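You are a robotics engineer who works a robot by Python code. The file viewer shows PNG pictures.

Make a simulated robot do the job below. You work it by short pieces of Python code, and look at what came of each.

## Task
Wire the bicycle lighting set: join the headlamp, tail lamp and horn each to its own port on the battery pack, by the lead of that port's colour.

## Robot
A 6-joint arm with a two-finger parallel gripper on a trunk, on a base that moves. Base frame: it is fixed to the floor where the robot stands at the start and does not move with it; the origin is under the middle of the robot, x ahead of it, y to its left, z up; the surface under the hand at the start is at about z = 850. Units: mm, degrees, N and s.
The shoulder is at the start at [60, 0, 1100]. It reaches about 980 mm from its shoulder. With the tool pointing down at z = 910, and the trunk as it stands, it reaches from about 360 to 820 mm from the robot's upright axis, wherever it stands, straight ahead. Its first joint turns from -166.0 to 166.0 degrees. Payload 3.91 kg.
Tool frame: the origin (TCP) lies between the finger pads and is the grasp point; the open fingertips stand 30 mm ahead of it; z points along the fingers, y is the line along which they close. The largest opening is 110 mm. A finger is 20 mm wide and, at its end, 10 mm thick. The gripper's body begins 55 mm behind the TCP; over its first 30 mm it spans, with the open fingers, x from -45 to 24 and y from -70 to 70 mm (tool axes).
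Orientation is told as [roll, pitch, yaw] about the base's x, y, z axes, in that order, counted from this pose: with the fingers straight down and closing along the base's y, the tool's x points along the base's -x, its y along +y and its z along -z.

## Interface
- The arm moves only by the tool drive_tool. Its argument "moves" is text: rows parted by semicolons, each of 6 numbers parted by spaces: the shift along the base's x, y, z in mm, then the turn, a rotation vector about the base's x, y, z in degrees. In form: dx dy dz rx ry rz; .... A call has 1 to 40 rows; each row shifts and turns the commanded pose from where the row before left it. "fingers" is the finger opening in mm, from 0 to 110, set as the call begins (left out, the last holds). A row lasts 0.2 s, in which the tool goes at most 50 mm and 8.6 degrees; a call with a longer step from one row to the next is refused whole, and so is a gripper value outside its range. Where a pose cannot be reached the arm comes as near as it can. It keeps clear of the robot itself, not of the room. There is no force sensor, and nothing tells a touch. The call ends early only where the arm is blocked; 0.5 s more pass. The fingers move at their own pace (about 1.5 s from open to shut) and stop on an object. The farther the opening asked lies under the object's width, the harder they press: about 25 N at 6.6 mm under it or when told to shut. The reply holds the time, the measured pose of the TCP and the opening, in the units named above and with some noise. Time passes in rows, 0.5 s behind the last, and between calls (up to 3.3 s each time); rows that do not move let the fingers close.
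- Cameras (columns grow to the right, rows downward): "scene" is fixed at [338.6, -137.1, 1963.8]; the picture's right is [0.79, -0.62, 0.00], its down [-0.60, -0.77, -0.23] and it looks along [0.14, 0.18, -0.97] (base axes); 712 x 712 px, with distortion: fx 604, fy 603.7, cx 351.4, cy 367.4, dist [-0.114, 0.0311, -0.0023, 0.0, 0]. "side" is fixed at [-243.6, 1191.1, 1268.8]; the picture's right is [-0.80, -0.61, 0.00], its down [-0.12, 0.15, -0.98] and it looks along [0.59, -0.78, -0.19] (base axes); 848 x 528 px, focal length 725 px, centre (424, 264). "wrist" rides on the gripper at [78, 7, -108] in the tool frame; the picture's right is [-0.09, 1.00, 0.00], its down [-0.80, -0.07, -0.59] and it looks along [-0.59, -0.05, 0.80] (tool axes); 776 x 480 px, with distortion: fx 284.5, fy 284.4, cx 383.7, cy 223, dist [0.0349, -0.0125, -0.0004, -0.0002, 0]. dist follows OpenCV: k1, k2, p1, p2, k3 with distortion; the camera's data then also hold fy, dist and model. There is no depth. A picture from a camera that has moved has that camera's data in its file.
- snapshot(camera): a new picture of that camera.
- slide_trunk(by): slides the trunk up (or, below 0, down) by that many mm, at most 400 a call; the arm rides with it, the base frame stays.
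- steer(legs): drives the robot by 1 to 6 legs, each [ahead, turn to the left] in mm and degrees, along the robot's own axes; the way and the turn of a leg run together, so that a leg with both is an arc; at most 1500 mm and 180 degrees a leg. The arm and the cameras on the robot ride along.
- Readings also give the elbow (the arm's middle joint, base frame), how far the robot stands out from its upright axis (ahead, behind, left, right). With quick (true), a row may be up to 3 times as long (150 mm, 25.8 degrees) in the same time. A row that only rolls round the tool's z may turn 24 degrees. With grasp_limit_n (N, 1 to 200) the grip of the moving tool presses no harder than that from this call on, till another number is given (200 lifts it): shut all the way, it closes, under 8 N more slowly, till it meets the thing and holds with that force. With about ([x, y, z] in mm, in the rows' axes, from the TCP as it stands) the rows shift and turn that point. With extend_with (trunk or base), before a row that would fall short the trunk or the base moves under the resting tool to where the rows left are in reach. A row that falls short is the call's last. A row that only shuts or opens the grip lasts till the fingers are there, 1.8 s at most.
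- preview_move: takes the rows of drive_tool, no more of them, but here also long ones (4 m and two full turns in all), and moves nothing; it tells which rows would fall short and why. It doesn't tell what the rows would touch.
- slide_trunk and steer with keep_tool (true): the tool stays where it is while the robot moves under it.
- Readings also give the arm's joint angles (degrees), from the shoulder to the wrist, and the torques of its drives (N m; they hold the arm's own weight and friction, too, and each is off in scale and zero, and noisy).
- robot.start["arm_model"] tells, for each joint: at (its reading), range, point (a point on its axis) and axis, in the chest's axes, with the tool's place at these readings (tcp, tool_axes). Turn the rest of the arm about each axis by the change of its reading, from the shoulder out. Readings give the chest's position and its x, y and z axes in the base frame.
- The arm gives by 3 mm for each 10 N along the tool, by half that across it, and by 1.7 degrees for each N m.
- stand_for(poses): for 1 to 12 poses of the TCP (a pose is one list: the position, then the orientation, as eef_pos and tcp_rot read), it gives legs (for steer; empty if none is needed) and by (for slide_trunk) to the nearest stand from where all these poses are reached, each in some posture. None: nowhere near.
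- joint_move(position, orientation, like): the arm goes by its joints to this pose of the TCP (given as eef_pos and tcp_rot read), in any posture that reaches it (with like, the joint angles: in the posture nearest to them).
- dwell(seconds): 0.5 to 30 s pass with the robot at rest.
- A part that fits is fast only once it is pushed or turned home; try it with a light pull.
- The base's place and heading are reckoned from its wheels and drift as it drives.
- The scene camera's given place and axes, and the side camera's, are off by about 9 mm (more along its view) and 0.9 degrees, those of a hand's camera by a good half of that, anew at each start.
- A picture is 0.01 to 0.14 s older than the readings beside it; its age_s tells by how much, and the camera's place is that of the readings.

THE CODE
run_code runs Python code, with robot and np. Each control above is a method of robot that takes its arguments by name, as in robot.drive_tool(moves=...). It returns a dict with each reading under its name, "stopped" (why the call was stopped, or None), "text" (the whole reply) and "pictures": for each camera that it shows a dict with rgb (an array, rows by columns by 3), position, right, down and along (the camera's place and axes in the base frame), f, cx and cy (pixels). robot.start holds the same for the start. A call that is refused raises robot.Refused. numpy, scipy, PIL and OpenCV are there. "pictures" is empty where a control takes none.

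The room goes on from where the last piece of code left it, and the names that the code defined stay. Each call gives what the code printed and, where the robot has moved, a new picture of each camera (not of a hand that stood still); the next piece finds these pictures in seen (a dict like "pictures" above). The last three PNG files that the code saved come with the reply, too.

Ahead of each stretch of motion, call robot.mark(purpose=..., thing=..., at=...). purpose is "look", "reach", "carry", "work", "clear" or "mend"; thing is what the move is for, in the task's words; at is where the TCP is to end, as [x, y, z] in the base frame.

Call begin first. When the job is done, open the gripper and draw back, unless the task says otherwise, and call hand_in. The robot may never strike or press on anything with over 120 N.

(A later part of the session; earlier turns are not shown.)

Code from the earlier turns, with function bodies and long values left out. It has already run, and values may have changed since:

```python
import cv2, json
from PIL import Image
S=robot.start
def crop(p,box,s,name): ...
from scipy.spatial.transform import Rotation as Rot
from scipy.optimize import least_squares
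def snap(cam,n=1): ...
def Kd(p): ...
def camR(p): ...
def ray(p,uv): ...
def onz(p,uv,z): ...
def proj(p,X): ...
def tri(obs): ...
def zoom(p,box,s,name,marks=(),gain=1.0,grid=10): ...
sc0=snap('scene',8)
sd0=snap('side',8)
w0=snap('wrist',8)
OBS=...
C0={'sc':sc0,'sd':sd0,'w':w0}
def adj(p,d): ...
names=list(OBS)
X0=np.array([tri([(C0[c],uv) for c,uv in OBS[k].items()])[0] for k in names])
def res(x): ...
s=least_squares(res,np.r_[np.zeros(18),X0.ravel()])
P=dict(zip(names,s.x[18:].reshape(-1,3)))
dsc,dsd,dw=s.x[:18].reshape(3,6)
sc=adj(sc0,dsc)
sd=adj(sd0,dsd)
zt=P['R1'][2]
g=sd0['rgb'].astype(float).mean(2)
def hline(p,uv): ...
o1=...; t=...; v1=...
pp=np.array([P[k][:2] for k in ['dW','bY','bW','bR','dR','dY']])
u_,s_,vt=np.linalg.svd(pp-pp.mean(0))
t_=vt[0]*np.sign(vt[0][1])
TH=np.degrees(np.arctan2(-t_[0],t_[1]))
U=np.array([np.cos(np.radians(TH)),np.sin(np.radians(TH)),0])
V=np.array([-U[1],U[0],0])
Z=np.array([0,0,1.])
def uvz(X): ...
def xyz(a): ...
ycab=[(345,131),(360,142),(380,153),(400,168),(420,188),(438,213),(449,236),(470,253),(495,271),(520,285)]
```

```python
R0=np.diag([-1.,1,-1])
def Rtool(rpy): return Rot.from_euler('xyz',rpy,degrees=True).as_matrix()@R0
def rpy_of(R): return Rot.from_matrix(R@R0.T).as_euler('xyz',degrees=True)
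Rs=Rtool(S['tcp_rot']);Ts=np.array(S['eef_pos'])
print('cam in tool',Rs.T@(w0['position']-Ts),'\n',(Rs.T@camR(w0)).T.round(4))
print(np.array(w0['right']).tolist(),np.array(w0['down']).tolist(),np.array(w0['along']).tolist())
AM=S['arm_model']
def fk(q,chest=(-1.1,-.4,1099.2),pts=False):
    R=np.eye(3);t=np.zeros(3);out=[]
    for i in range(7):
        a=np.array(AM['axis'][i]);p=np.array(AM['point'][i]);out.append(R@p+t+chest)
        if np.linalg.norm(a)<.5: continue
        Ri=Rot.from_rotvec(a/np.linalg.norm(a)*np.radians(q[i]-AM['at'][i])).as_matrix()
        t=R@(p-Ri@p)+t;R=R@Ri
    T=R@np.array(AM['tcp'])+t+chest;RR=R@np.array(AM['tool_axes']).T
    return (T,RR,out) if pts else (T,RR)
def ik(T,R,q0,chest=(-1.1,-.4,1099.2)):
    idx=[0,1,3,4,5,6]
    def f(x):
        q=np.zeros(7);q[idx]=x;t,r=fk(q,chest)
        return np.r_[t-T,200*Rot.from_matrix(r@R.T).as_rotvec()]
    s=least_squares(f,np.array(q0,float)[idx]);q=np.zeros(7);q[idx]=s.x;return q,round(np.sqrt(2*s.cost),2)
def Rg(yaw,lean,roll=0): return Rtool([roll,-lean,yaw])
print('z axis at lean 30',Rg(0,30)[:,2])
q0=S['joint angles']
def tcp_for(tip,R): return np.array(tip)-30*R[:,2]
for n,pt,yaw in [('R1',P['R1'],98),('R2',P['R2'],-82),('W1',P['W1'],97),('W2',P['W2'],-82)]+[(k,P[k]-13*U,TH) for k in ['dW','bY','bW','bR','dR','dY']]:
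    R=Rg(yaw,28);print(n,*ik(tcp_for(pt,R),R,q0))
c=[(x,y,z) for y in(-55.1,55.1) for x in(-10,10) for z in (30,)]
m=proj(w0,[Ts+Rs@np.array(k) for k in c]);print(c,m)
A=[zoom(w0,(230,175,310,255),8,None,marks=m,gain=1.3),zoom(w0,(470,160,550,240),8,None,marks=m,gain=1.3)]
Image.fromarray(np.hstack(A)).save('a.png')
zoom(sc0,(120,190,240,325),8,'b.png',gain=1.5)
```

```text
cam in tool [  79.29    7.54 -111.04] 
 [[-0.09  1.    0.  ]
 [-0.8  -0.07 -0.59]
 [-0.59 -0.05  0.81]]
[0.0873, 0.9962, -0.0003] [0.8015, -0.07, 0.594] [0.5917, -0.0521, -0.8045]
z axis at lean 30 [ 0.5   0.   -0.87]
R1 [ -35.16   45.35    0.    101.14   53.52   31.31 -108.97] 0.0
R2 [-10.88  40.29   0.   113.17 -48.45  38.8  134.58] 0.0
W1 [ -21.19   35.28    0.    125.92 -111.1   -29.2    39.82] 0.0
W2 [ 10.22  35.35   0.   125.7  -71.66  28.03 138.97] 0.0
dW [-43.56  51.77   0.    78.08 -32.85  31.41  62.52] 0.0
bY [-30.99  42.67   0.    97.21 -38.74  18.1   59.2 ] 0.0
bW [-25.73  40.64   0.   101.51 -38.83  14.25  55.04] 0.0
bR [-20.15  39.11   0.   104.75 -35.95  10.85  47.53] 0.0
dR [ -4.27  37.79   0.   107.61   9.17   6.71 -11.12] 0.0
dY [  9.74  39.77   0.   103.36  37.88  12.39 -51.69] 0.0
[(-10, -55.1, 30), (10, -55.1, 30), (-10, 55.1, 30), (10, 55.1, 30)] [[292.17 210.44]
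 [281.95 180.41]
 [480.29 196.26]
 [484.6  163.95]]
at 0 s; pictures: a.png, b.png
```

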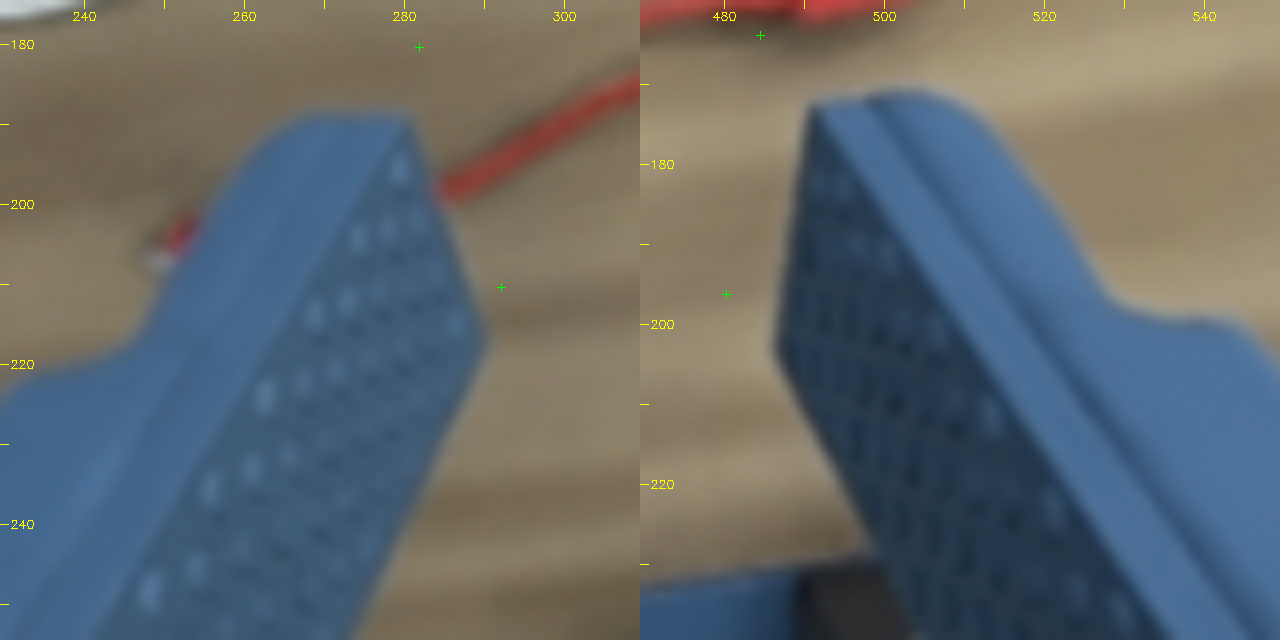

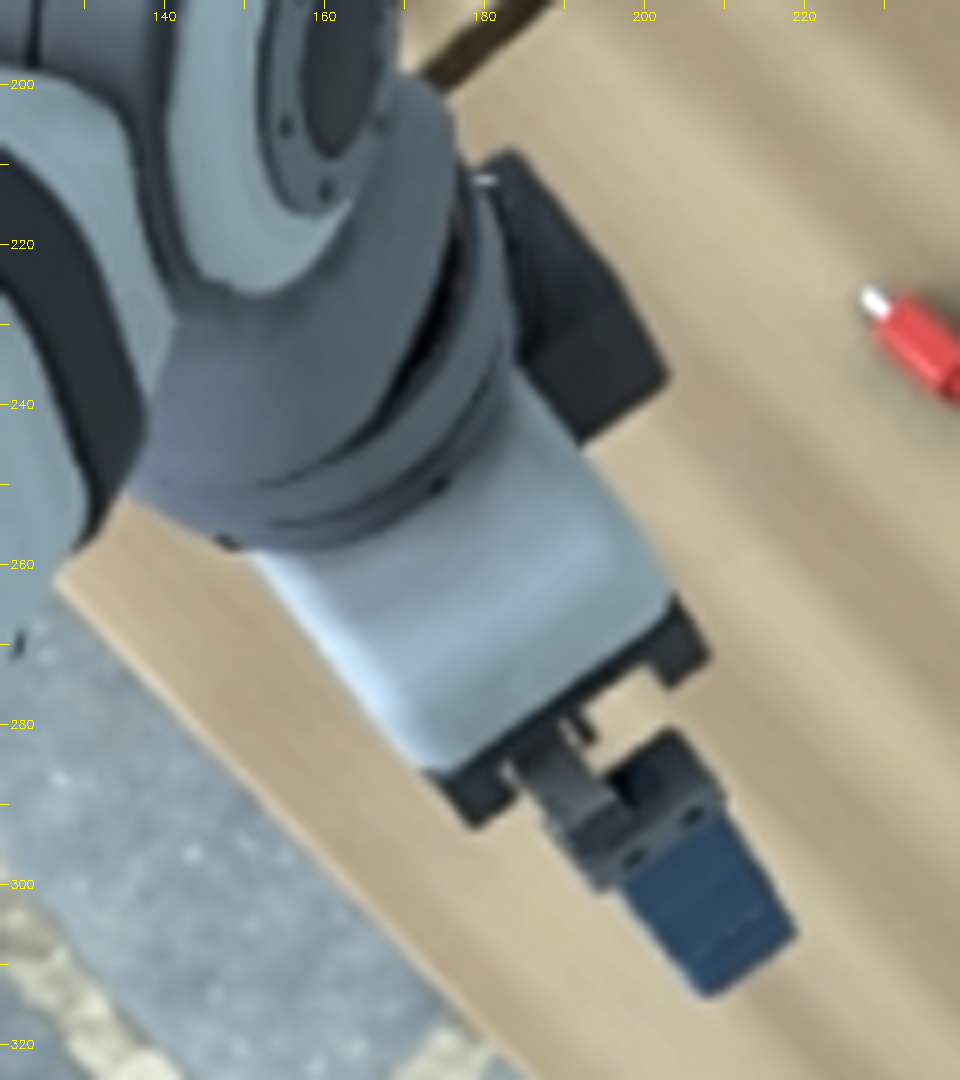

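```python
for cz in (1000,950,900):
    print('chest',cz)
    for n,pt,yaw,qq in [('R1',P['R1'],98,[-35,45,0,100,50,30,-100]),('R2',P['R2'],-82,[-10,40,0,110,-50,40,130]),('W1',P['W1'],97,[-20,45,0,100,50,30,-100]),('W2',P['W2'],-82,[-10,40,0,110,-50,40,130])]+[(k,P[k]-13*U,TH,q0) for k in ['dW','bR','dR','dY']]+[('pre'+k,P[k]-70*U+20*Z,TH,q0) for k in ['bR','dR','dY']]:
        R=Rg(yaw,28);print(' ',n,*ik(tcp_for(pt,R),R,qq,(-1,0,cz)))
print('chest corners',tri([(sc,(256,548)),(sd,(640,332))]),onz(sc,(150,418),900),onz(sc,(256,548),900))
```

```text
chest 1000
  R1 [-35.13  35.25   0.   100.59  42.14  38.52 -95.18] 0.0
  R2 [-10.83  28.93   0.   112.58 -39.55  47.43 122.4 ] 0.0
  W1 [ -21.14   22.      0.    125.29   50.1    36.41 -117.98] 0.0
  W2 [ 10.28  22.13   0.   125.03 -51.46  34.75 115.38] 0.0
  dW [-43.54  44.18   0.    75.69 -26.02  40.11  54.11] 0.0
  bR [-20.11  29.57   0.   102.53 -17.51  21.49  28.39] 0.0
  dR [ -4.22  27.98   0.   105.37   3.39  18.72  -5.26] 0.0
  dY [  9.79  30.39   0.   101.11  19.98  22.72 -33.05] 0.0
  prebR [-21.73  21.52   0.   112.32 -20.84  20.23  33.13] 0.0
  predR [ -3.94  19.72   0.   115.24   4.16  17.12  -6.28] 0.0
  predY [ 11.69  22.42   0.   110.88  23.55  21.57 -38.29] 0.0
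chest 950
  R1 [-35.13  30.95   0.    98.84  37.66  43.15 -89.26] 0.0
  R2 [-10.83  24.04   0.   110.81 -36.13  52.69 117.08] 0.0
  W1 [ -21.14   16.27    0.    123.39   43.24   41.65 -109.17] 0.0
  W2 [ 10.28  16.42   0.   123.14 -44.06  39.87 106.09] 0.0
  dW [-43.54  41.29   0.    72.81 -23.4   45.35  50.55] 0.0
  bR [-20.11  25.68   0.    99.95 -13.71  27.71  24.22] 0.0
  dR [ -4.22  23.96   0.   102.79   2.55  25.3   -4.35] 0.0
  dY [  9.79  26.56   0.    98.53  15.89  28.82 -28.51] 0.0
  prebR [-21.73  17.42   0.   109.32 -15.74  26.97  27.57] 0.0
  predR [ -3.94  15.48   0.   112.21   2.96  24.37  -5.  ] 0.0
  predY [ 11.69  18.39   0.   107.89  18.15  28.13 -32.35] 0.0
chest 900
  R1 [-35.13  27.3    0.    96.14  34.02  48.31 -84.06] 0.0
  R2 [-10.83  19.85   0.   108.08 -33.42  58.37 112.3 ] 0.0
  W1 [ -21.14   11.37    0.    120.51   38.09   47.56 -101.95] 0.0
  W2 [ 10.28  11.54   0.   120.26 -38.52  45.72  98.55] 0.0
  dW [-43.54  39.13   0.    68.71 -21.28  51.14  47.37] 0.0
  bR [-20.11  22.5    0.    96.41 -11.28  34.27  21.39] 0.0
  dR [-4.22 20.67  0.   99.26  2.05 32.11 -3.78] 0.0
  dY [  9.79  23.43   0.    94.99  13.21  35.27 -25.35] 0.0
  prebR [-21.73  14.14   0.   105.38 -12.71  33.98  24.07] 0.0
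  predR [ -3.94  12.07   0.   108.25   2.32  31.73  -4.28] 0.0
  predY [ 11.69  15.16   0.   103.97  14.84  35.   -28.46] 0.0
chest corners (array([196.37, -82.96, 896.59]), [30.8, 30.8]) [152.17 205.4  900.  ] [168.08 -94.6  900.  ]
at 0 s; pictures: none, as the robot has not moved
```

```python
from scipy.spatial.transform import Slerp
from scipy.interpolate import CubicSpline, PchipInterpolator
ST={'T':np.array(S['eef_pos'],float),'R':Rtool([0,0,0]),'r':S}
def show(r):
    T=np.array(r['eef_pos']);R=Rtool(r['tcp_rot'])
    print('t',r['time_s'],'stop',r['stopped'],'pos',r['eef_pos'],'rot',r['tcp_rot'],'open',r['opening'],'\n  err uvz',uvz(T-ST['T']),'rot err',np.degrees(Rot.from_matrix(R@ST['R'].T).as_rotvec()),'tip uvz',uvz(T+30*R[:,2]),'\n  q',r['joint angles'],'tau',r['joint torques'],'chest',r['chest position'])
def plan(wps,vmax=40,wmax=7.5,ease=True,n=None):
    Ts=np.array([ST['T']]+[w[0] for w in wps]);Rr=Rot.from_matrix([ST['R']]+[w[1] for w in wps])
    d=np.maximum(np.linalg.norm(np.diff(Ts,axis=0),axis=1)/vmax,np.degrees((Rr[1:]*Rr[:-1].inv()).magnitude())/wmax)
    s=np.r_[0,np.cumsum(np.maximum(d,1e-3))]
    fT=PchipInterpolator(s,Ts) if len(wps)>1 else (lambda t:Ts[0]+np.outer(t/s[-1],Ts[1]-Ts[0]))
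    fR=Slerp(s,Rr)
    N=n or max(1,int(np.ceil(s[-1]+(1.2 if ease else 0))))
    while True:
        w=np.ones(N)
        if ease and N>=3: w[0]=w[-1]=.45
        if ease and N>=6: w[1]=w[-2]=.85
        t=np.clip(np.r_[0,np.cumsum(w)]/w.sum()*s[-1],0,s[-1])
        PT=fT(t);PR=fR(t)
        rows=np.c_[np.diff(PT,axis=0),np.degrees((PR[1:]*PR[:-1].inv()).as_rotvec())]
        if np.linalg.norm(rows[:,:3],axis=1).max()<49.5 and np.linalg.norm(rows[:,3:],axis=1).max()<8.5: break
        N+=1
    return rows,PT,PR
def txt(rows): return '; '.join(' '.join('%.3f'%x for x in r) for r in rows)
def go(wps,fingers=None,pre=0,post=0,check=False,kw={},**k):
    rows,PT,PR=plan(wps,**k)
    rows=np.vstack([np.zeros((pre,6)),rows,np.zeros((post,6))])
    if check:
        print(len(rows),robot.preview_move(moves=txt(rows))['text']);return
    a=dict(moves=txt(rows),**kw)
    if fingers is not None:a['fingers']=fingers
    r=robot.drive_tool(**a)
    ST['T']=np.array(wps[-1][0],float);ST['R']=wps[-1][1];ST['r']=r;show(r);return r
def grip(f,**kw):
    r=robot.drive_tool(moves='0 0 0 0 0 0',fingers=f,**kw);ST['r']=r;show(r);return r
VW={}
def keep(name,n=6,others=True):
    p=snap('wrist',n);p['r']={k:v for k,v in ST['r'].items() if k!='pictures'};p['Tc']=ST['T'].copy();p['Rc']=ST['R'].copy()
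    if others: p['sd']=snap('side',n);p['sc']=snap('scene',n)
    VW[name]=p;return p
w0['r']={k:v for k,v in S.items() if k!='pictures'};w0['sd']=sd0;w0['sc']=sc0;w0['Tc']=ST['T'].copy();w0['Rc']=ST['R'].copy();VW['0']=w0
LEAN=28
R=Rg(98,LEAN);Tpre=tcp_for(P['R1']+55*Z-10*V,R)
robot.mark(purpose='reach',thing='red lead, first plug',at=Tpre.round(1).tolist())
r=robot.slide_trunk(by=-120);ST['T']=ST['T']-120*Z;ST['r']=r;show(r)
keep('1')
go([(Tpre,R)],check=True)
```

```text
t 2.0 stop None pos [354.2, 241.8, 1097.4] rot [0.0, -0.1, 0.1] open 110.2 
  err uvz [-0.62  0.78  2.  ] rot err [ 0.  -0.1  0.1] tip uvz [ 379.5   199.85 1067.4 ] 
  q [-39.3, -2.8, 0.0, 111.0, 0.0, 71.8, 39.3] tau [0.56, -8.12, 0.58, -7.29, 0.05, -0.09, 0.02] chest [0.1, -0.3, 980.0]
15 every row is in reach
at 2 s; pictures: scene, wrist, side
```

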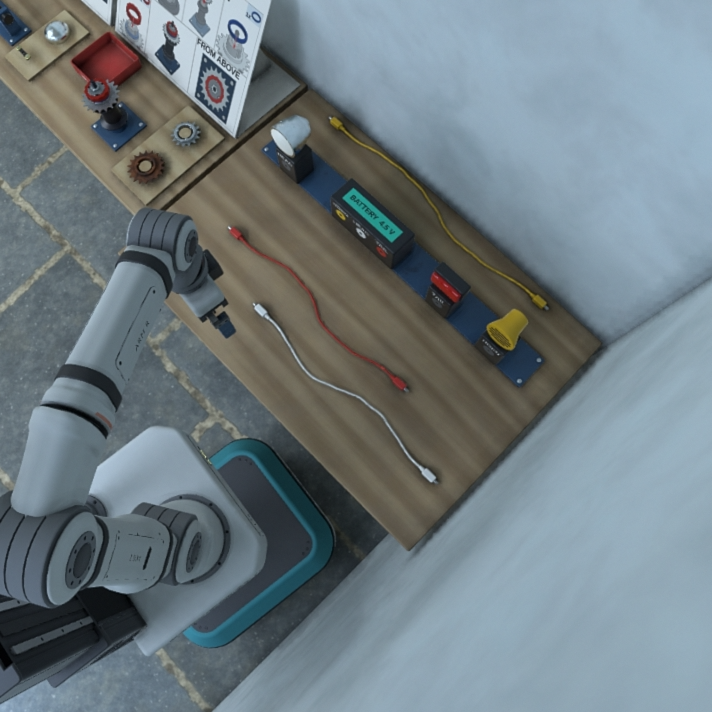

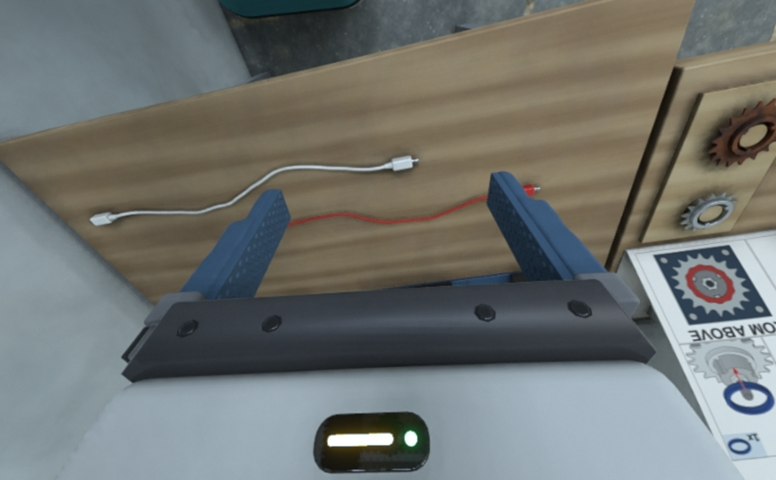

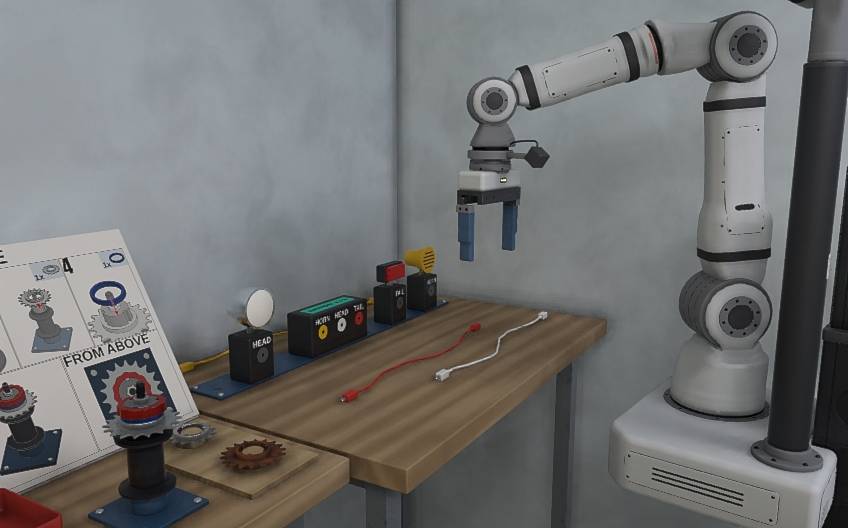

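```python
print(VW['1']['position'],seen['wrist']['position'])
go([(Tpre,R)],fingers=34)
p=keep('2');print(p['position'],seen['wrist']['position'], ST['R'].T@(p['position']-ST['T']))
zoom(p,(0,0,776,330),2,'a.png',marks=proj(p,[P[k] for k in ['R1','bY','bW','dW','s1']]),gain=1.2,grid=20)
```

```text
[ 275.1  247.1 1206.3] [ 275.1  247.1 1206.3]
t 5.5 stop None pos [494.1, 399.8, 942.6] rot [0.2, -28.1, 97.7] open 34.1 
  err uvz [ 0.29 -0.06  2.61] rot err [ 0.07  0.19 -0.21] tip uvz [536.05 355.01 916.14] 
  q [-34.2, 28.2, 0.0, 98.6, 36.0, 46.1, -87.4] tau [0.19, -18.12, 0.51, -6.78, 0.54, -0.13, 0.06] chest [-0.0, -0.3, 980.0]
[ 502.3  279.5 1002.3] [ 275.1  247.1 1206.3] [  77.      8.33 -111.52]
at 5 s; pictures: scene, wrist, side, a.png
```

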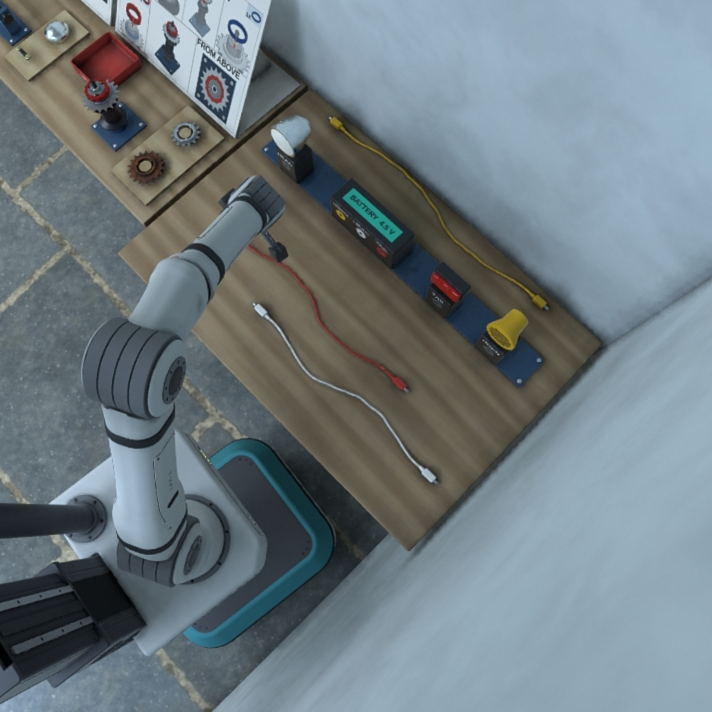

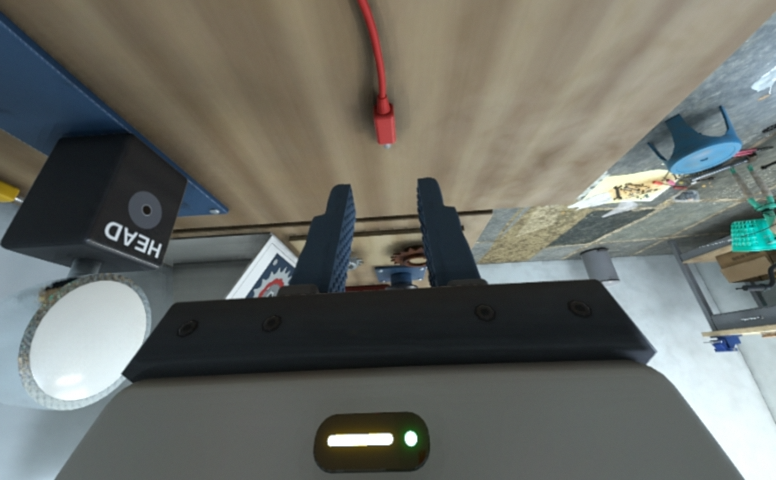

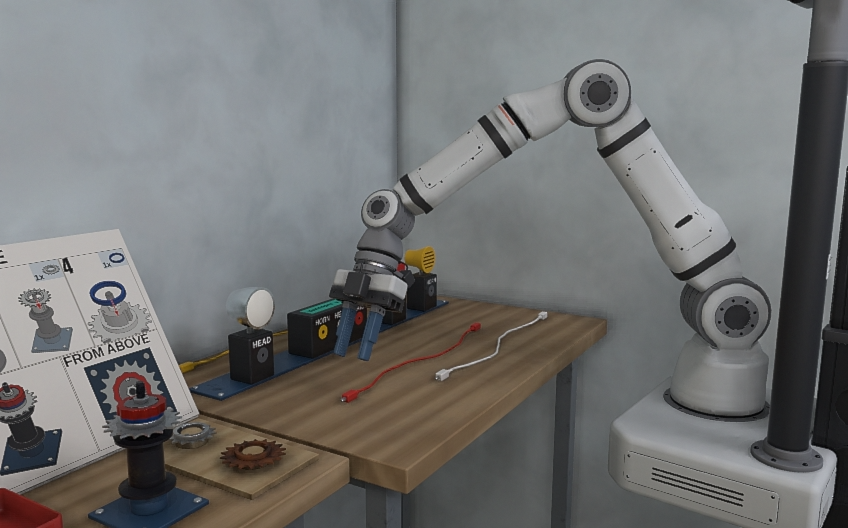

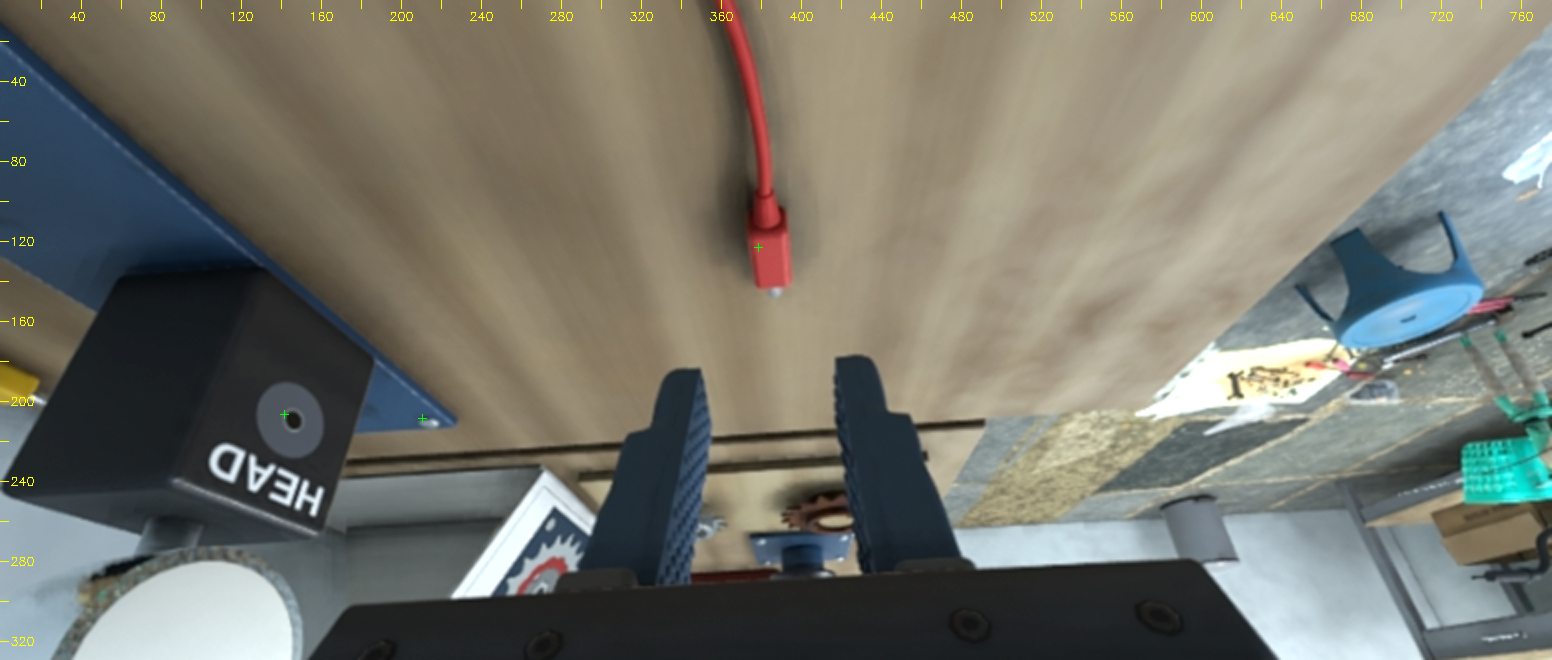

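```python
p=VW['2']
A=[zoom(p,(355,85,415,155),10,None,gain=1.2),zoom(p,(115,180,175,250),10,None,gain=2)]
Image.fromarray(np.hstack(A)).save('a.png')
A=[zoom(p,(320,170,380,230),9,None,gain=2),zoom(p,(400,165,460,225),9,None,gain=2),zoom(p,(190,180,240,240),9,None,gain=1.5)]
Image.fromarray(np.hstack(A)).save('b.png')
A=[zoom(p['sd'],(325,315,385,375),9,None,gain=1.5),zoom(VW['1']['sd'],(450,215,525,275),9,None,gain=1.5)]
B=[zoom(VW['1'],(380,145,425,180),9,None,gain=1.1),zoom(VW['1'],(505,170,550,205),9,None,gain=1.1),zoom(VW['1'],(80,200,125,235),9,None,gain=1.1)]
Image.fromarray(np.vstack([np.hstack(A),np.hstack(B)])).save('c.png')
```

```text
at 5 s; pictures: a.png, b.png, c.png
```

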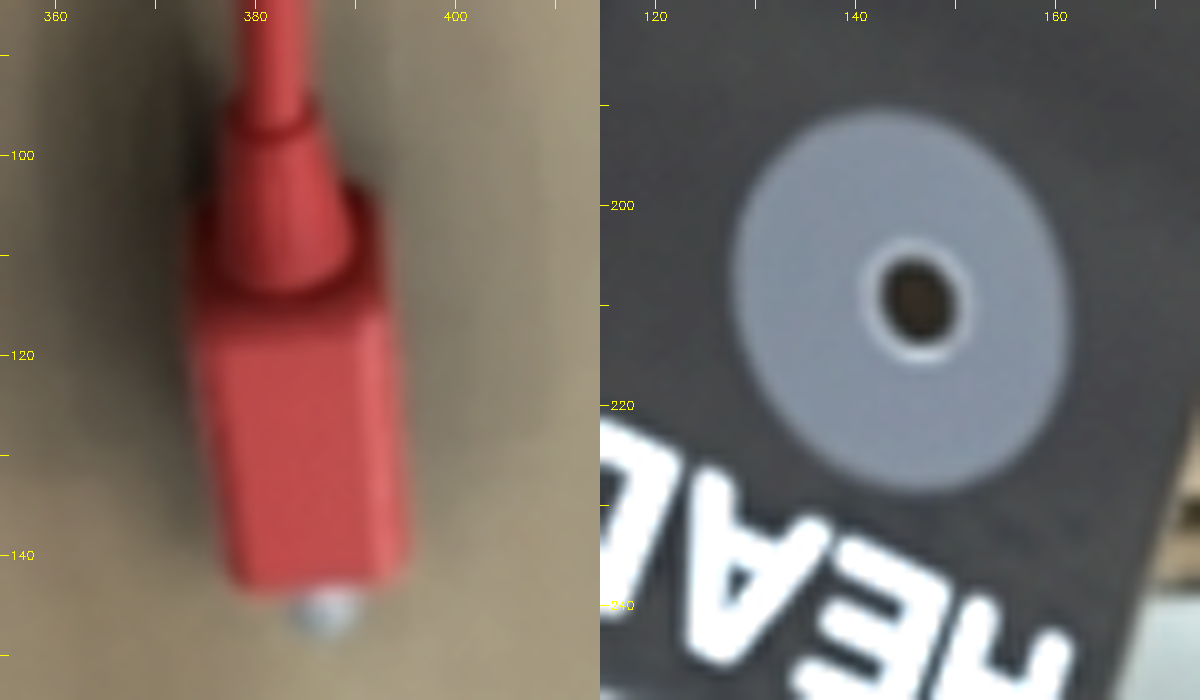

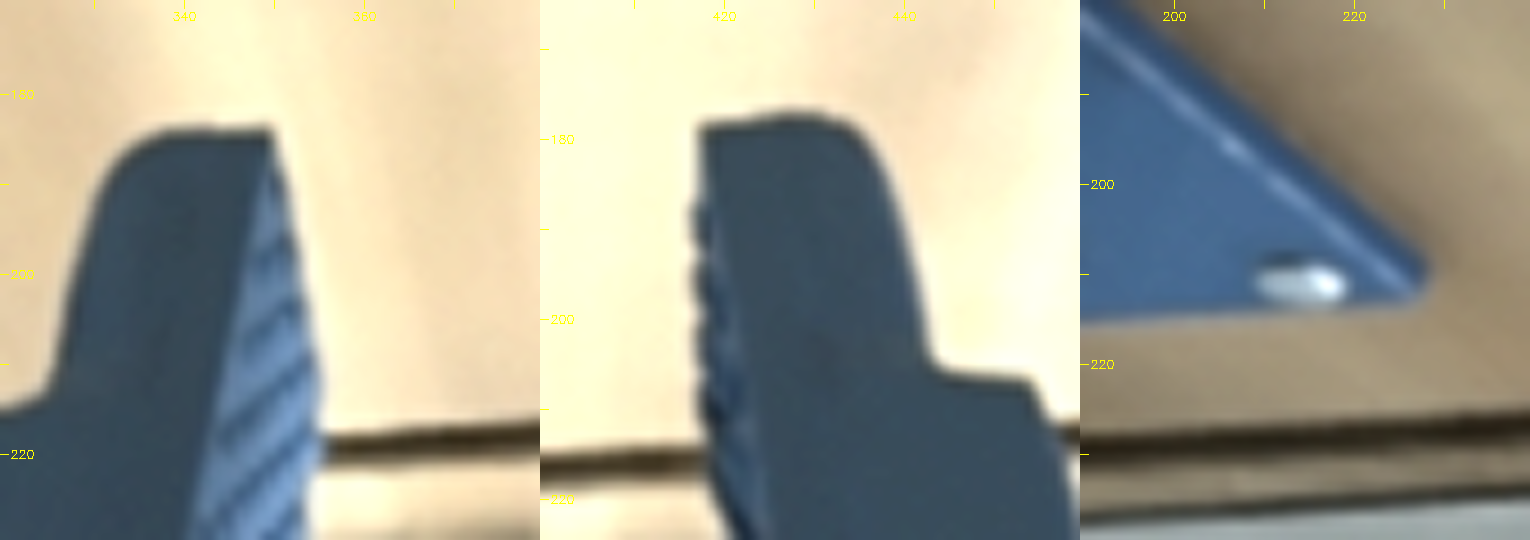

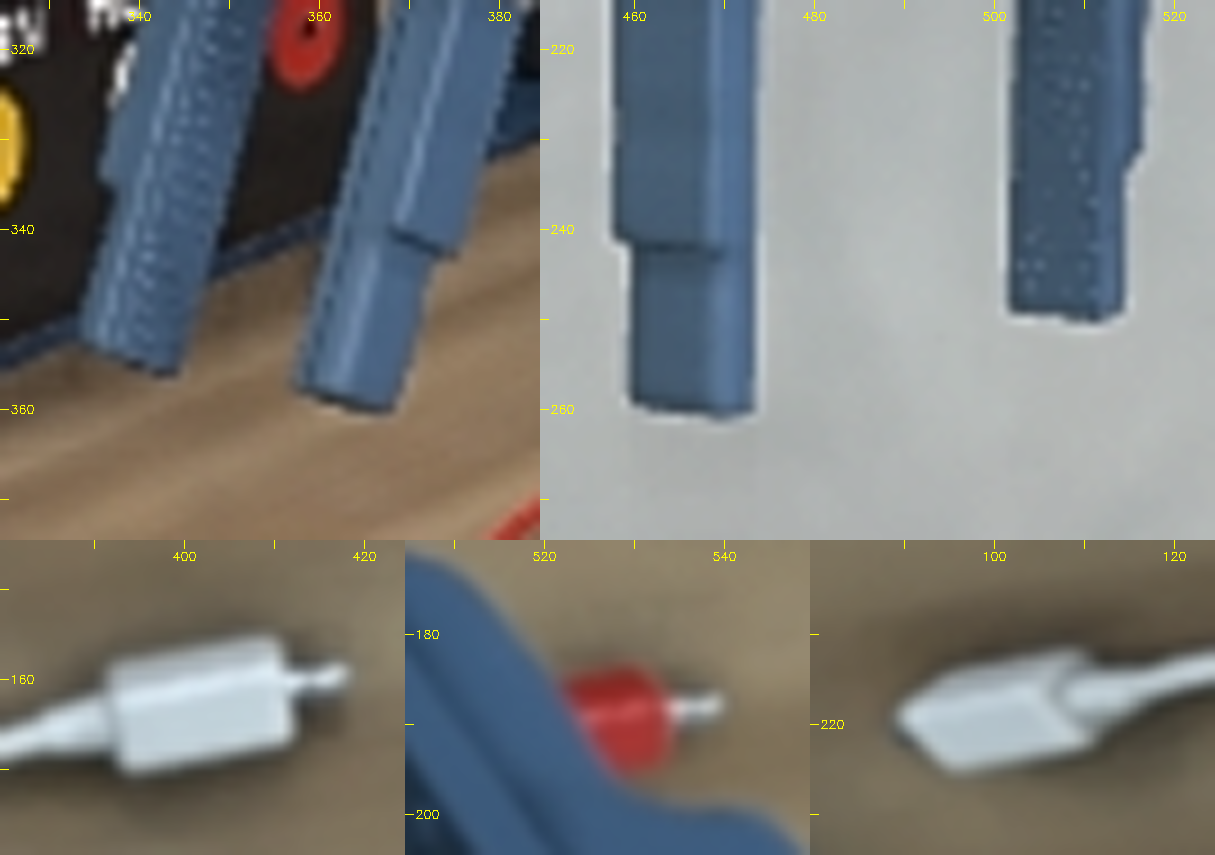

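```python
off=np.array([0,.4,1.2]);ST['T']=ST['T']+off
for k in VW: VW[k]['Tc']=VW[k]['Tc']+off
HEp=np.array([78.8,7.0,-109.3]);HER=Rs.T@camR(w0)
for k,p in VW.items(): print(k,(Rtool(p['r']['tcp_rot']).T@camR(p)).T.round(4).ravel().tolist())
def toolpose(p):
    Rr=Rtool(p['r']['tcp_rot']);Rcam=camR(p)@HER.T
    R=Rot.from_matrix([Rr,Rcam]).mean().as_matrix()
    T=(np.array(p['r']['eef_pos'])+(p['position']-R@HEp)+(p['Tc'] if p.get('free',True) else np.array(p['r']['eef_pos'])))/3
    return T,R
def fproj(c,X):
    pos,R,p=c;v=(np.asarray(X)-pos)@R;x=v[...,0]/v[...,2];y=v[...,1]/v[...,2]
    d=p.get('dist',np.zeros(5));r2=x*x+y*y;k=1+d[0]*r2+d[1]*r2*r2
    return np.stack([p['f']*(x*k+2*d[2]*x*y+d[3]*(r2+2*x*x))+p['cx'],p.get('fy',p['f'])*(y*k+d[2]*(r2+2*y*y)+2*d[3]*x*y)+p['cy']],-1)
def rv(d): return Rot.from_rotvec(np.radians(d)).as_matrix()
OB=[]  # (camera, point, uv, sigma)
for k,o in OBS.items():
    for c,uv in o.items(): OB.append(('0' if c=='w' else c,k,uv,.35 if k[0] in 'bd' else .6))
OB+=[('1','W1',(401.8,162.8),.6),('1','W2',(100.6,218.8),.6),('2','R1',(384.3,123.5),.8),('2','dW',(146.3,209.7),.3),('2','s1',(214,211.2),.8)]
FO=[('w','0',1,-1,(280.8,189.3)),('w','0',-1,-1,(290.4,217.5)),('w','0',1,1,(490.6,172.4)),('w','0',-1,1,(486.4,203.2)),
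('w','2',1,-1,(349.8,183.8)),('w','2',-1,-1,(355.2,212.5)),('w','2',1,1,(417.2,178.2)),
('sd','1',-1,-1,(501.7,249.0)),('sd','1',1,-1,(511.5,250.2)),('sd','1',1,1,(473.3,260.3)),
('sd','0',-1,-1,(503.4,175.7)),('sd','0',1,1,(474.3,180.6)),
('sd','2',-1,-1,(336.2,353.5)),('sd','2',1,-1,(344.2,356.2)),('sd','2',-1,1,(357,357.3))]
CAL={}
def BA(verbose=True):
    global sc,sd
    views=sorted({o[0] for o in OB if o[0] not in('sc','sd')}|{f[1] for f in FO});names=list(dict.fromkeys(o[1] for o in OB))
    TP={v:toolpose(VW[v]) for v in views};nv=len(views)
    def unpack(x):
        cams={'sc':(sc0['position']+x[0:3],rv(x[3:6])@camR(sc0),sc0),'sd':(sd0['position']+x[6:9],rv(x[9:12])@camR(sd0),sd0)}
        hp=HEp+x[12:15];hR=rv(x[15:18])@HER;tp={}
        for i,v in enumerate(views):
            d=x[21+6*i:27+6*i];T=TP[v][0]+d[:3];R=rv(d[3:])@TP[v][1];tp[v]=(T,R);cams[v]=(T+R@hp,R@hR,VW[v])
        return cams,tp,hp,hR,dict(zip(names,x[21+6*nv:].reshape(-1,3)))
    def f(x,det=False):
        cams,tp,hp,hR,D=unpack(x);r=[]
        for c,k,uv,sg in OB:
            e=fproj(cams[c],D[k])-uv;r+=list(e/sg)
            if det and np.abs(e).max()>2*sg:print('  res',c,k,e)
        for c,v,sx,sy,uv in FO:
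            T,R=tp[v];X=T+R@np.array([sx*x[18],sy*(VW[v]['r']['opening']/2+x[20]),x[19]])
            e=fproj(cams[v if c=='w' else c],X)-uv;r+=list(e/.5)
            if det and np.abs(e).max()>1:print('  fin',c,v,sx,sy,e)
        r+=list(x[0:3]/6)+list(x[3:6]/.55)+list(x[6:9]/6)+list(x[9:12]/.55)+list(x[12:15]/3.5)+list(x[15:18]/.35)+[(x[18]-9.3)/1,(x[19]-29.7)/.7,x[20]/.3]
        for i in range(nv): r+=list(x[21+6*i:24+6*i]/.5)+list(x[24+6*i:27+6*i]/.12)
        for k in ['R2','W1','W2']: r.append((D[k][2]-D['R1'][2])/.3)
        for k in ['bW','bR','dW','dR','dY']: r.append((D[k][2]-D['bY'][2])/.15)
        a=D['dW']-D['dY'];n=np.array([a[1],-a[0],0]);n/=np.linalg.norm(n)
        for k in ['bW','bR','bY','dR']: r.append((D[k]-D['dY'])@n/.15)
        return np.array(r)
    x0=np.r_[np.zeros(18),9.3,29.7,0,np.zeros(6*nv),np.ravel([P[k] for k in names])]
    s=least_squares(f,x0,loss='soft_l1',f_scale=2,x_scale='jac');x=s.x;f(x,True)
    cams,tp,hp,hR,D=unpack(x);P.update(D);CAL.update(cams=cams,tp=tp,hp=hp,hR=hR,x=x)
    sc=adj(sc0,x[:6]);sd=adj(sd0,x[6:12])
    sig=np.sqrt(np.diag(np.linalg.inv(s.jac.T@s.jac)))
    print('cost',round(s.cost,1),'n',len(s.fun)-len(x),'sc',x[:6],'sd',x[6:12],'\nhe',hp,x[15:18],'+-',sig[12:18],'fin',x[18:21])
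    if verbose:
        for i,v in enumerate(views): print(' view',v,x[21+6*i:27+6*i],'vs cmd',uvz(tp[v][0]-VW[v]['Tc']))
        for i,k in enumerate(names): print(' ',k,uvz(D[k]),sig[21+6*nv+3*i:24+6*nv+3*i])
BA()
def wcam(p,T=None,R=None):
    if T is None:T,R=toolpose(p)
    q=dict(p);q['position']=T+R@CAL['hp'];q['right'],q['down'],q['along']=(R@CAL['hR']).T;return q
```

```text
0 [-0.089, 0.996, 0.0005, -0.8023, -0.0714, -0.5926, -0.5902, -0.0531, 0.8055]
1 [-0.0906, 0.9959, -0.0006, -0.8003, -0.0732, -0.5952, -0.5928, -0.0534, 0.8036]
2 [-0.0873, 0.9962, -0.0007, -0.8011, -0.0706, -0.5943, -0.5921, -0.0514, 0.8042]
  fin sd 2 -1 -1 [1.21 0.2 ]
cost 14.0 n 90 sc [-2.31 -7.55  3.06 -0.22  0.12 -0.37] sd [-4.03  0.02  1.37 -0.23  0.    0.29] 
he [  80.37    7.19 -105.96] [0.17 0.25 0.12] +- [0.54 0.44 0.83 0.13 0.16 0.12] fin [ 9.38 29.69  0.83]
 view 0 [ 0.01 -0.06 -0.15 -0.04  0.   -0.01] vs cmd [-0.17 -0.12 -0.37]
 view 1 [ 0.02  0.11 -0.16  0.03  0.01  0.02] vs cmd [-0.44 -0.17  0.33]
 view 2 [ 0.01 -0.01  0.29  0.    0.02 -0.02] vs cmd [-0.33 -0.07  1.4 ]
  bY [694.64 224.6  899.83] [0.93 0.98 0.99]
  bW [694.66 169.68 899.84] [1.   1.02 1.  ]
  bR [694.65 114.86 899.84] [1.09 1.08 1.  ]
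  dW [694.63 379.75 899.81] [0.83 0.92 0.98]
  dR [694.67 -30.6  899.82] [1.39 1.31 1.  ]
  dY [ 694.68 -160.96  899.82] [1.7  1.64 1.  ]
  R1 [533.39 362.17 856.62] [0.67 0.88 1.01]
  R2 [543.32 -83.68 856.6 ] [1.61 1.7  1.05]
  W1 [458.08 205.99 856.64] [0.84 0.83 1.03]
  W2 [ 458.24 -241.61  856.65] [1.58 1.94 1.05]
  s1 [707.81 460.78 856.43] [1.06 1.22 1.27]
  s2 [ 707.33 -242.19  856.34] [2.24 2.06 2.  ]
  l1 [710.1  235.41 933.25] [1.31 1.15 1.37]
  l2 [710.27 104.19 933.13] [1.5  1.28 1.46]
  l3 [740.43 235.09 933.87] [1.38 1.2  1.42]
  l4 [740.08 103.64 934.53] [1.54 1.3  1.48]
at 5 s; pictures: none, as the robot has not moved
```

```python
PL=dict(L=24,W=12,pin=11,r=1.5,pr=2.0)
sph=np.array([[np.cos(a)*np.cos(b),np.sin(a)*np.cos(b),np.sin(b)] for a in np.arange(0,6.28,np.pi/6) for b in np.linspace(-np.pi/2,np.pi/2,7)])
def plug_parts(c,Rp):
    L,W,r=PL['L'],PL['W'],PL['r']
    body=np.vstack([np.array([sx*(L/2-r),sy*(W/2-r),sz*(W/2-r)])+r*sph for sx in(-1,1) for sy in(-1,1) for sz in(-1,1)])
    an=np.arange(0,6.28,.3);circ=lambda x,r:np.c_[np.full(len(an),x),r*np.cos(an),r*np.sin(an)]
    pin=np.vstack([circ(L/2,PL['pr']),np.array([L/2+PL['pin']-PL['pr'],0,0])+PL['pr']*sph])
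    boot=np.vstack([circ(-L/2,4.2),circ(-L/2-10,2.9)])
    rear=np.array([[-L/2,sy*W/2,sz*W/2] for sy in(-1,1) for sz in(-1,1)])
    return [c+a@Rp.T for a in (body,pin,boot,rear)]
def Rplug(yaw,pitch=0,roll=0): return Rot.from_euler('xyz',[roll,-pitch,yaw],degrees=True).as_matrix()
def overlay(p,parts,box,s,gain=1.2,marks=()):
    a=zoom(p,box,s,None,gain=gain,marks=marks)
    for X in parts:
        uv=(proj(p,X)-box[:2]+.5)*s-.5
        h=cv2.convexHull(uv.astype(np.float32));cv2.polylines(a,[(h*8).round().astype(np.int32)],True,(0,255,255),1,cv2.LINE_AA,3)
    return a
def around(p,X,w,h):
    u=proj(p,X);x0=int(round(u[0]-w/2));y0=int(round(u[1]-h/2));H,W=p['rgb'].shape[:2];x0=min(max(x0,0),W-w);y0=min(max(y0,0),H-h);return (x0,y0,x0+w,y0+h)
def vcam(k): return wcam(VW[k],*CAL['tp'][k]) if k in CAL['tp'] else wcam(VW[k])
A=[]
for c,k,yaw,n in [(vcam('2'),'R1',96.5,60),(vcam('1'),'W1',96.5,50),(vcam('1'),'R1',96.5,50)]:
    A.append(overlay(c,plug_parts(P[k],Rplug(yaw)),around(c,P[k],n,n),600//n))
Image.fromarray(np.hstack(A)).save('a.png')
```

```text
at 5 s; pictures: a.png
```

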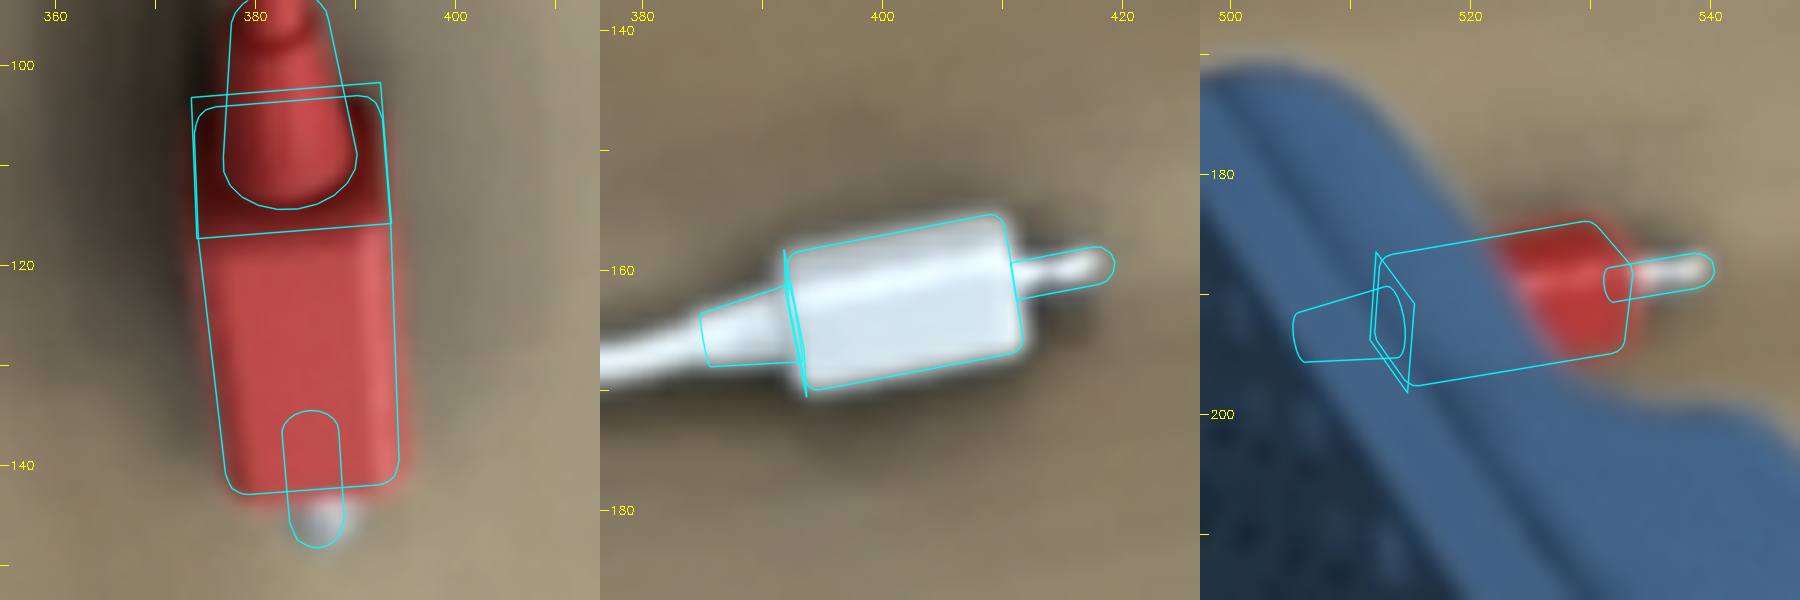

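```python
PL.update(L=25,W=13,pin=9.5,pr=2.2)
def axis(yaw): return np.array([np.cos(np.radians(yaw)),np.sin(np.radians(yaw)),0])
def grasp_pose(c,yaw,z=855.6,back=1.0):
    R=Rg(yaw,LEAN);t=np.array(c)-back*axis(yaw);t[2]=z;return tcp_for(t,R),R
Tg,R=grasp_pose(P['R1']+.3*U,97)
robot.mark(purpose='reach',thing='red lead, first plug',at=Tg.round(1).tolist())
go([(Tg,R)],fingers=28,vmax=22)
p=keep('3');c=wcam(p)
A=[overlay(c,plug_parts(P['R1'],Rplug(97)),around(c,P['R1'],100,80),8,gain=1.4),zoom(p['sd'],(320,355,384,419),10,None,gain=1.5)]
Image.fromarray(np.hstack(A)).save('a.png')
```

```text
t 6.6 stop None pos [488.3, 406.2, 882.9] rot [0.2, -28.2, 97.2] open 28.2 
  err uvz [-2.4   0.82  0.81] rot err [0.18 0.2  0.29] tip uvz [531.14 362.08 856.46] 
  q [-35.1, 33.0, 0.0, 101.3, 41.1, 39.5, -93.1] tau [0.32, -19.07, 0.56, -6.0, 0.41, -0.05, 0.01] chest [0.2, -0.2, 980.0]
at 7 s; pictures: scene, wrist, side, a.png
```

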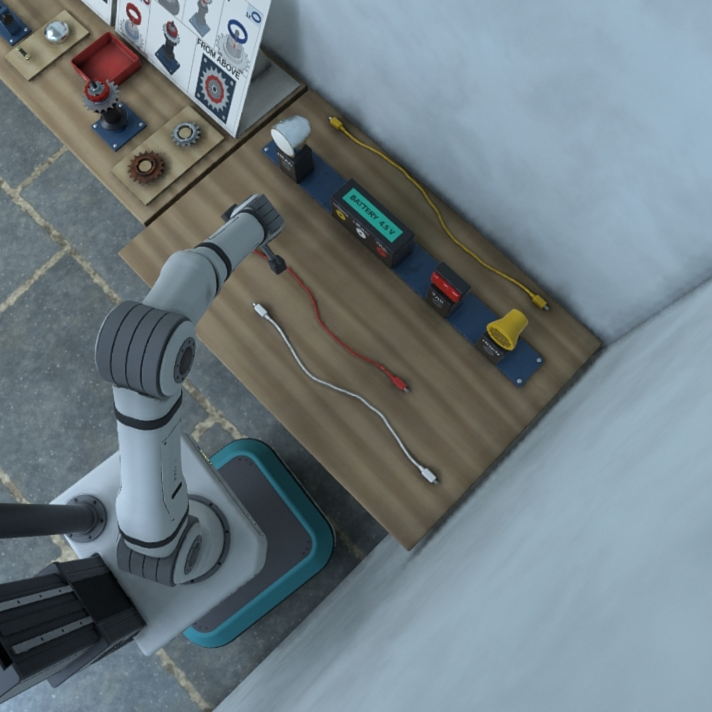

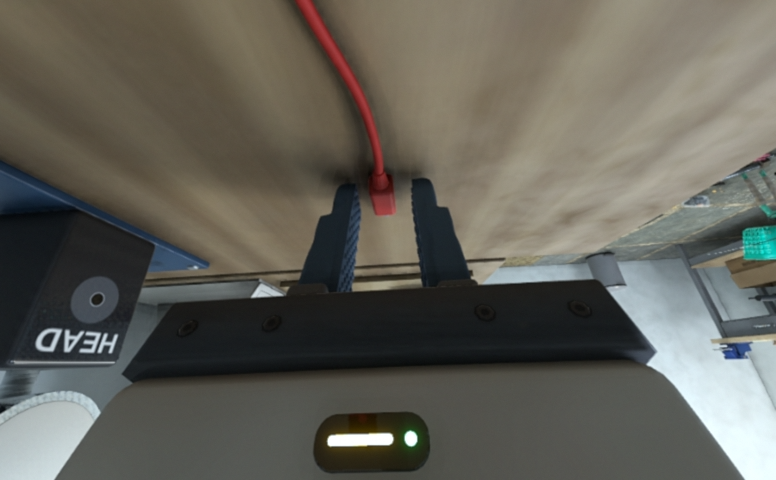

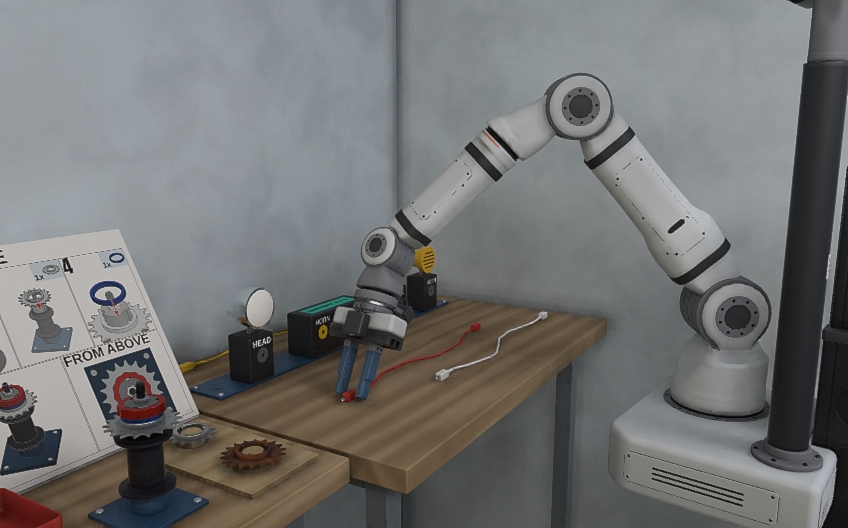

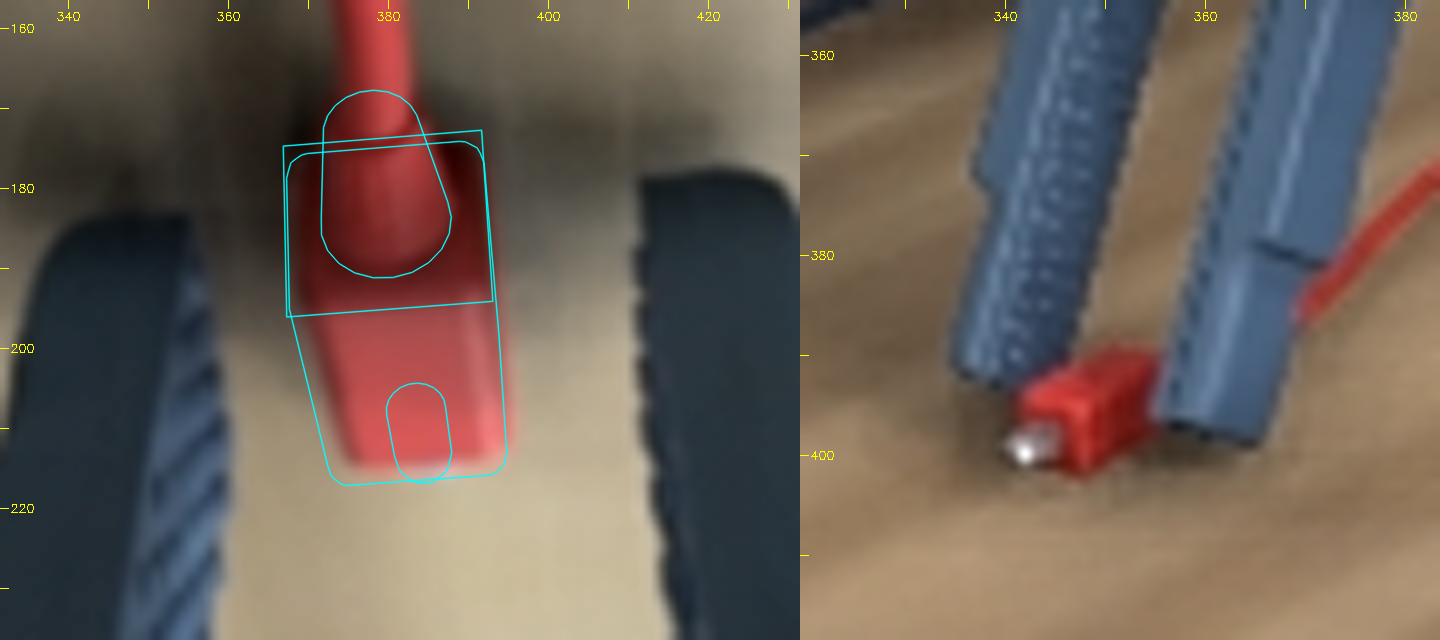

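```python
go([(ST['T']-1.0*Z,ST['R'])],fingers=0,n=1,post=3)
p=keep('4');c=wcam(p)
A=[overlay(c,plug_parts(P['R1'],Rplug(97)),around(c,P['R1'],100,80),8,gain=1.4),zoom(p['sd'],(320,355,384,419),10,None,gain=1.5)]
Image.fromarray(np.hstack(A)).save('a.png')
zoom(VW['3'],(60,260,140,340),8,'b.png',gain=2)
```

```text
t 7.5 stop None pos [488.2, 405.8, 882.4] rot [0.3, -28.2, 96.6] open 12.0 
  err uvz [-2.54  0.44  1.31] rot err [ 0.17  0.29 -0.26] tip uvz [531.09 361.7  855.96] 
  q [-35.1, 32.9, 0.0, 101.5, 41.3, 39.2, -92.8] tau [0.47, -18.83, 0.36, -6.15, 0.39, 0.06, 0.03] chest [0.2, -0.2, 980.0]
at 8 s; pictures: scene, wrist, side, a.png, b.png
```

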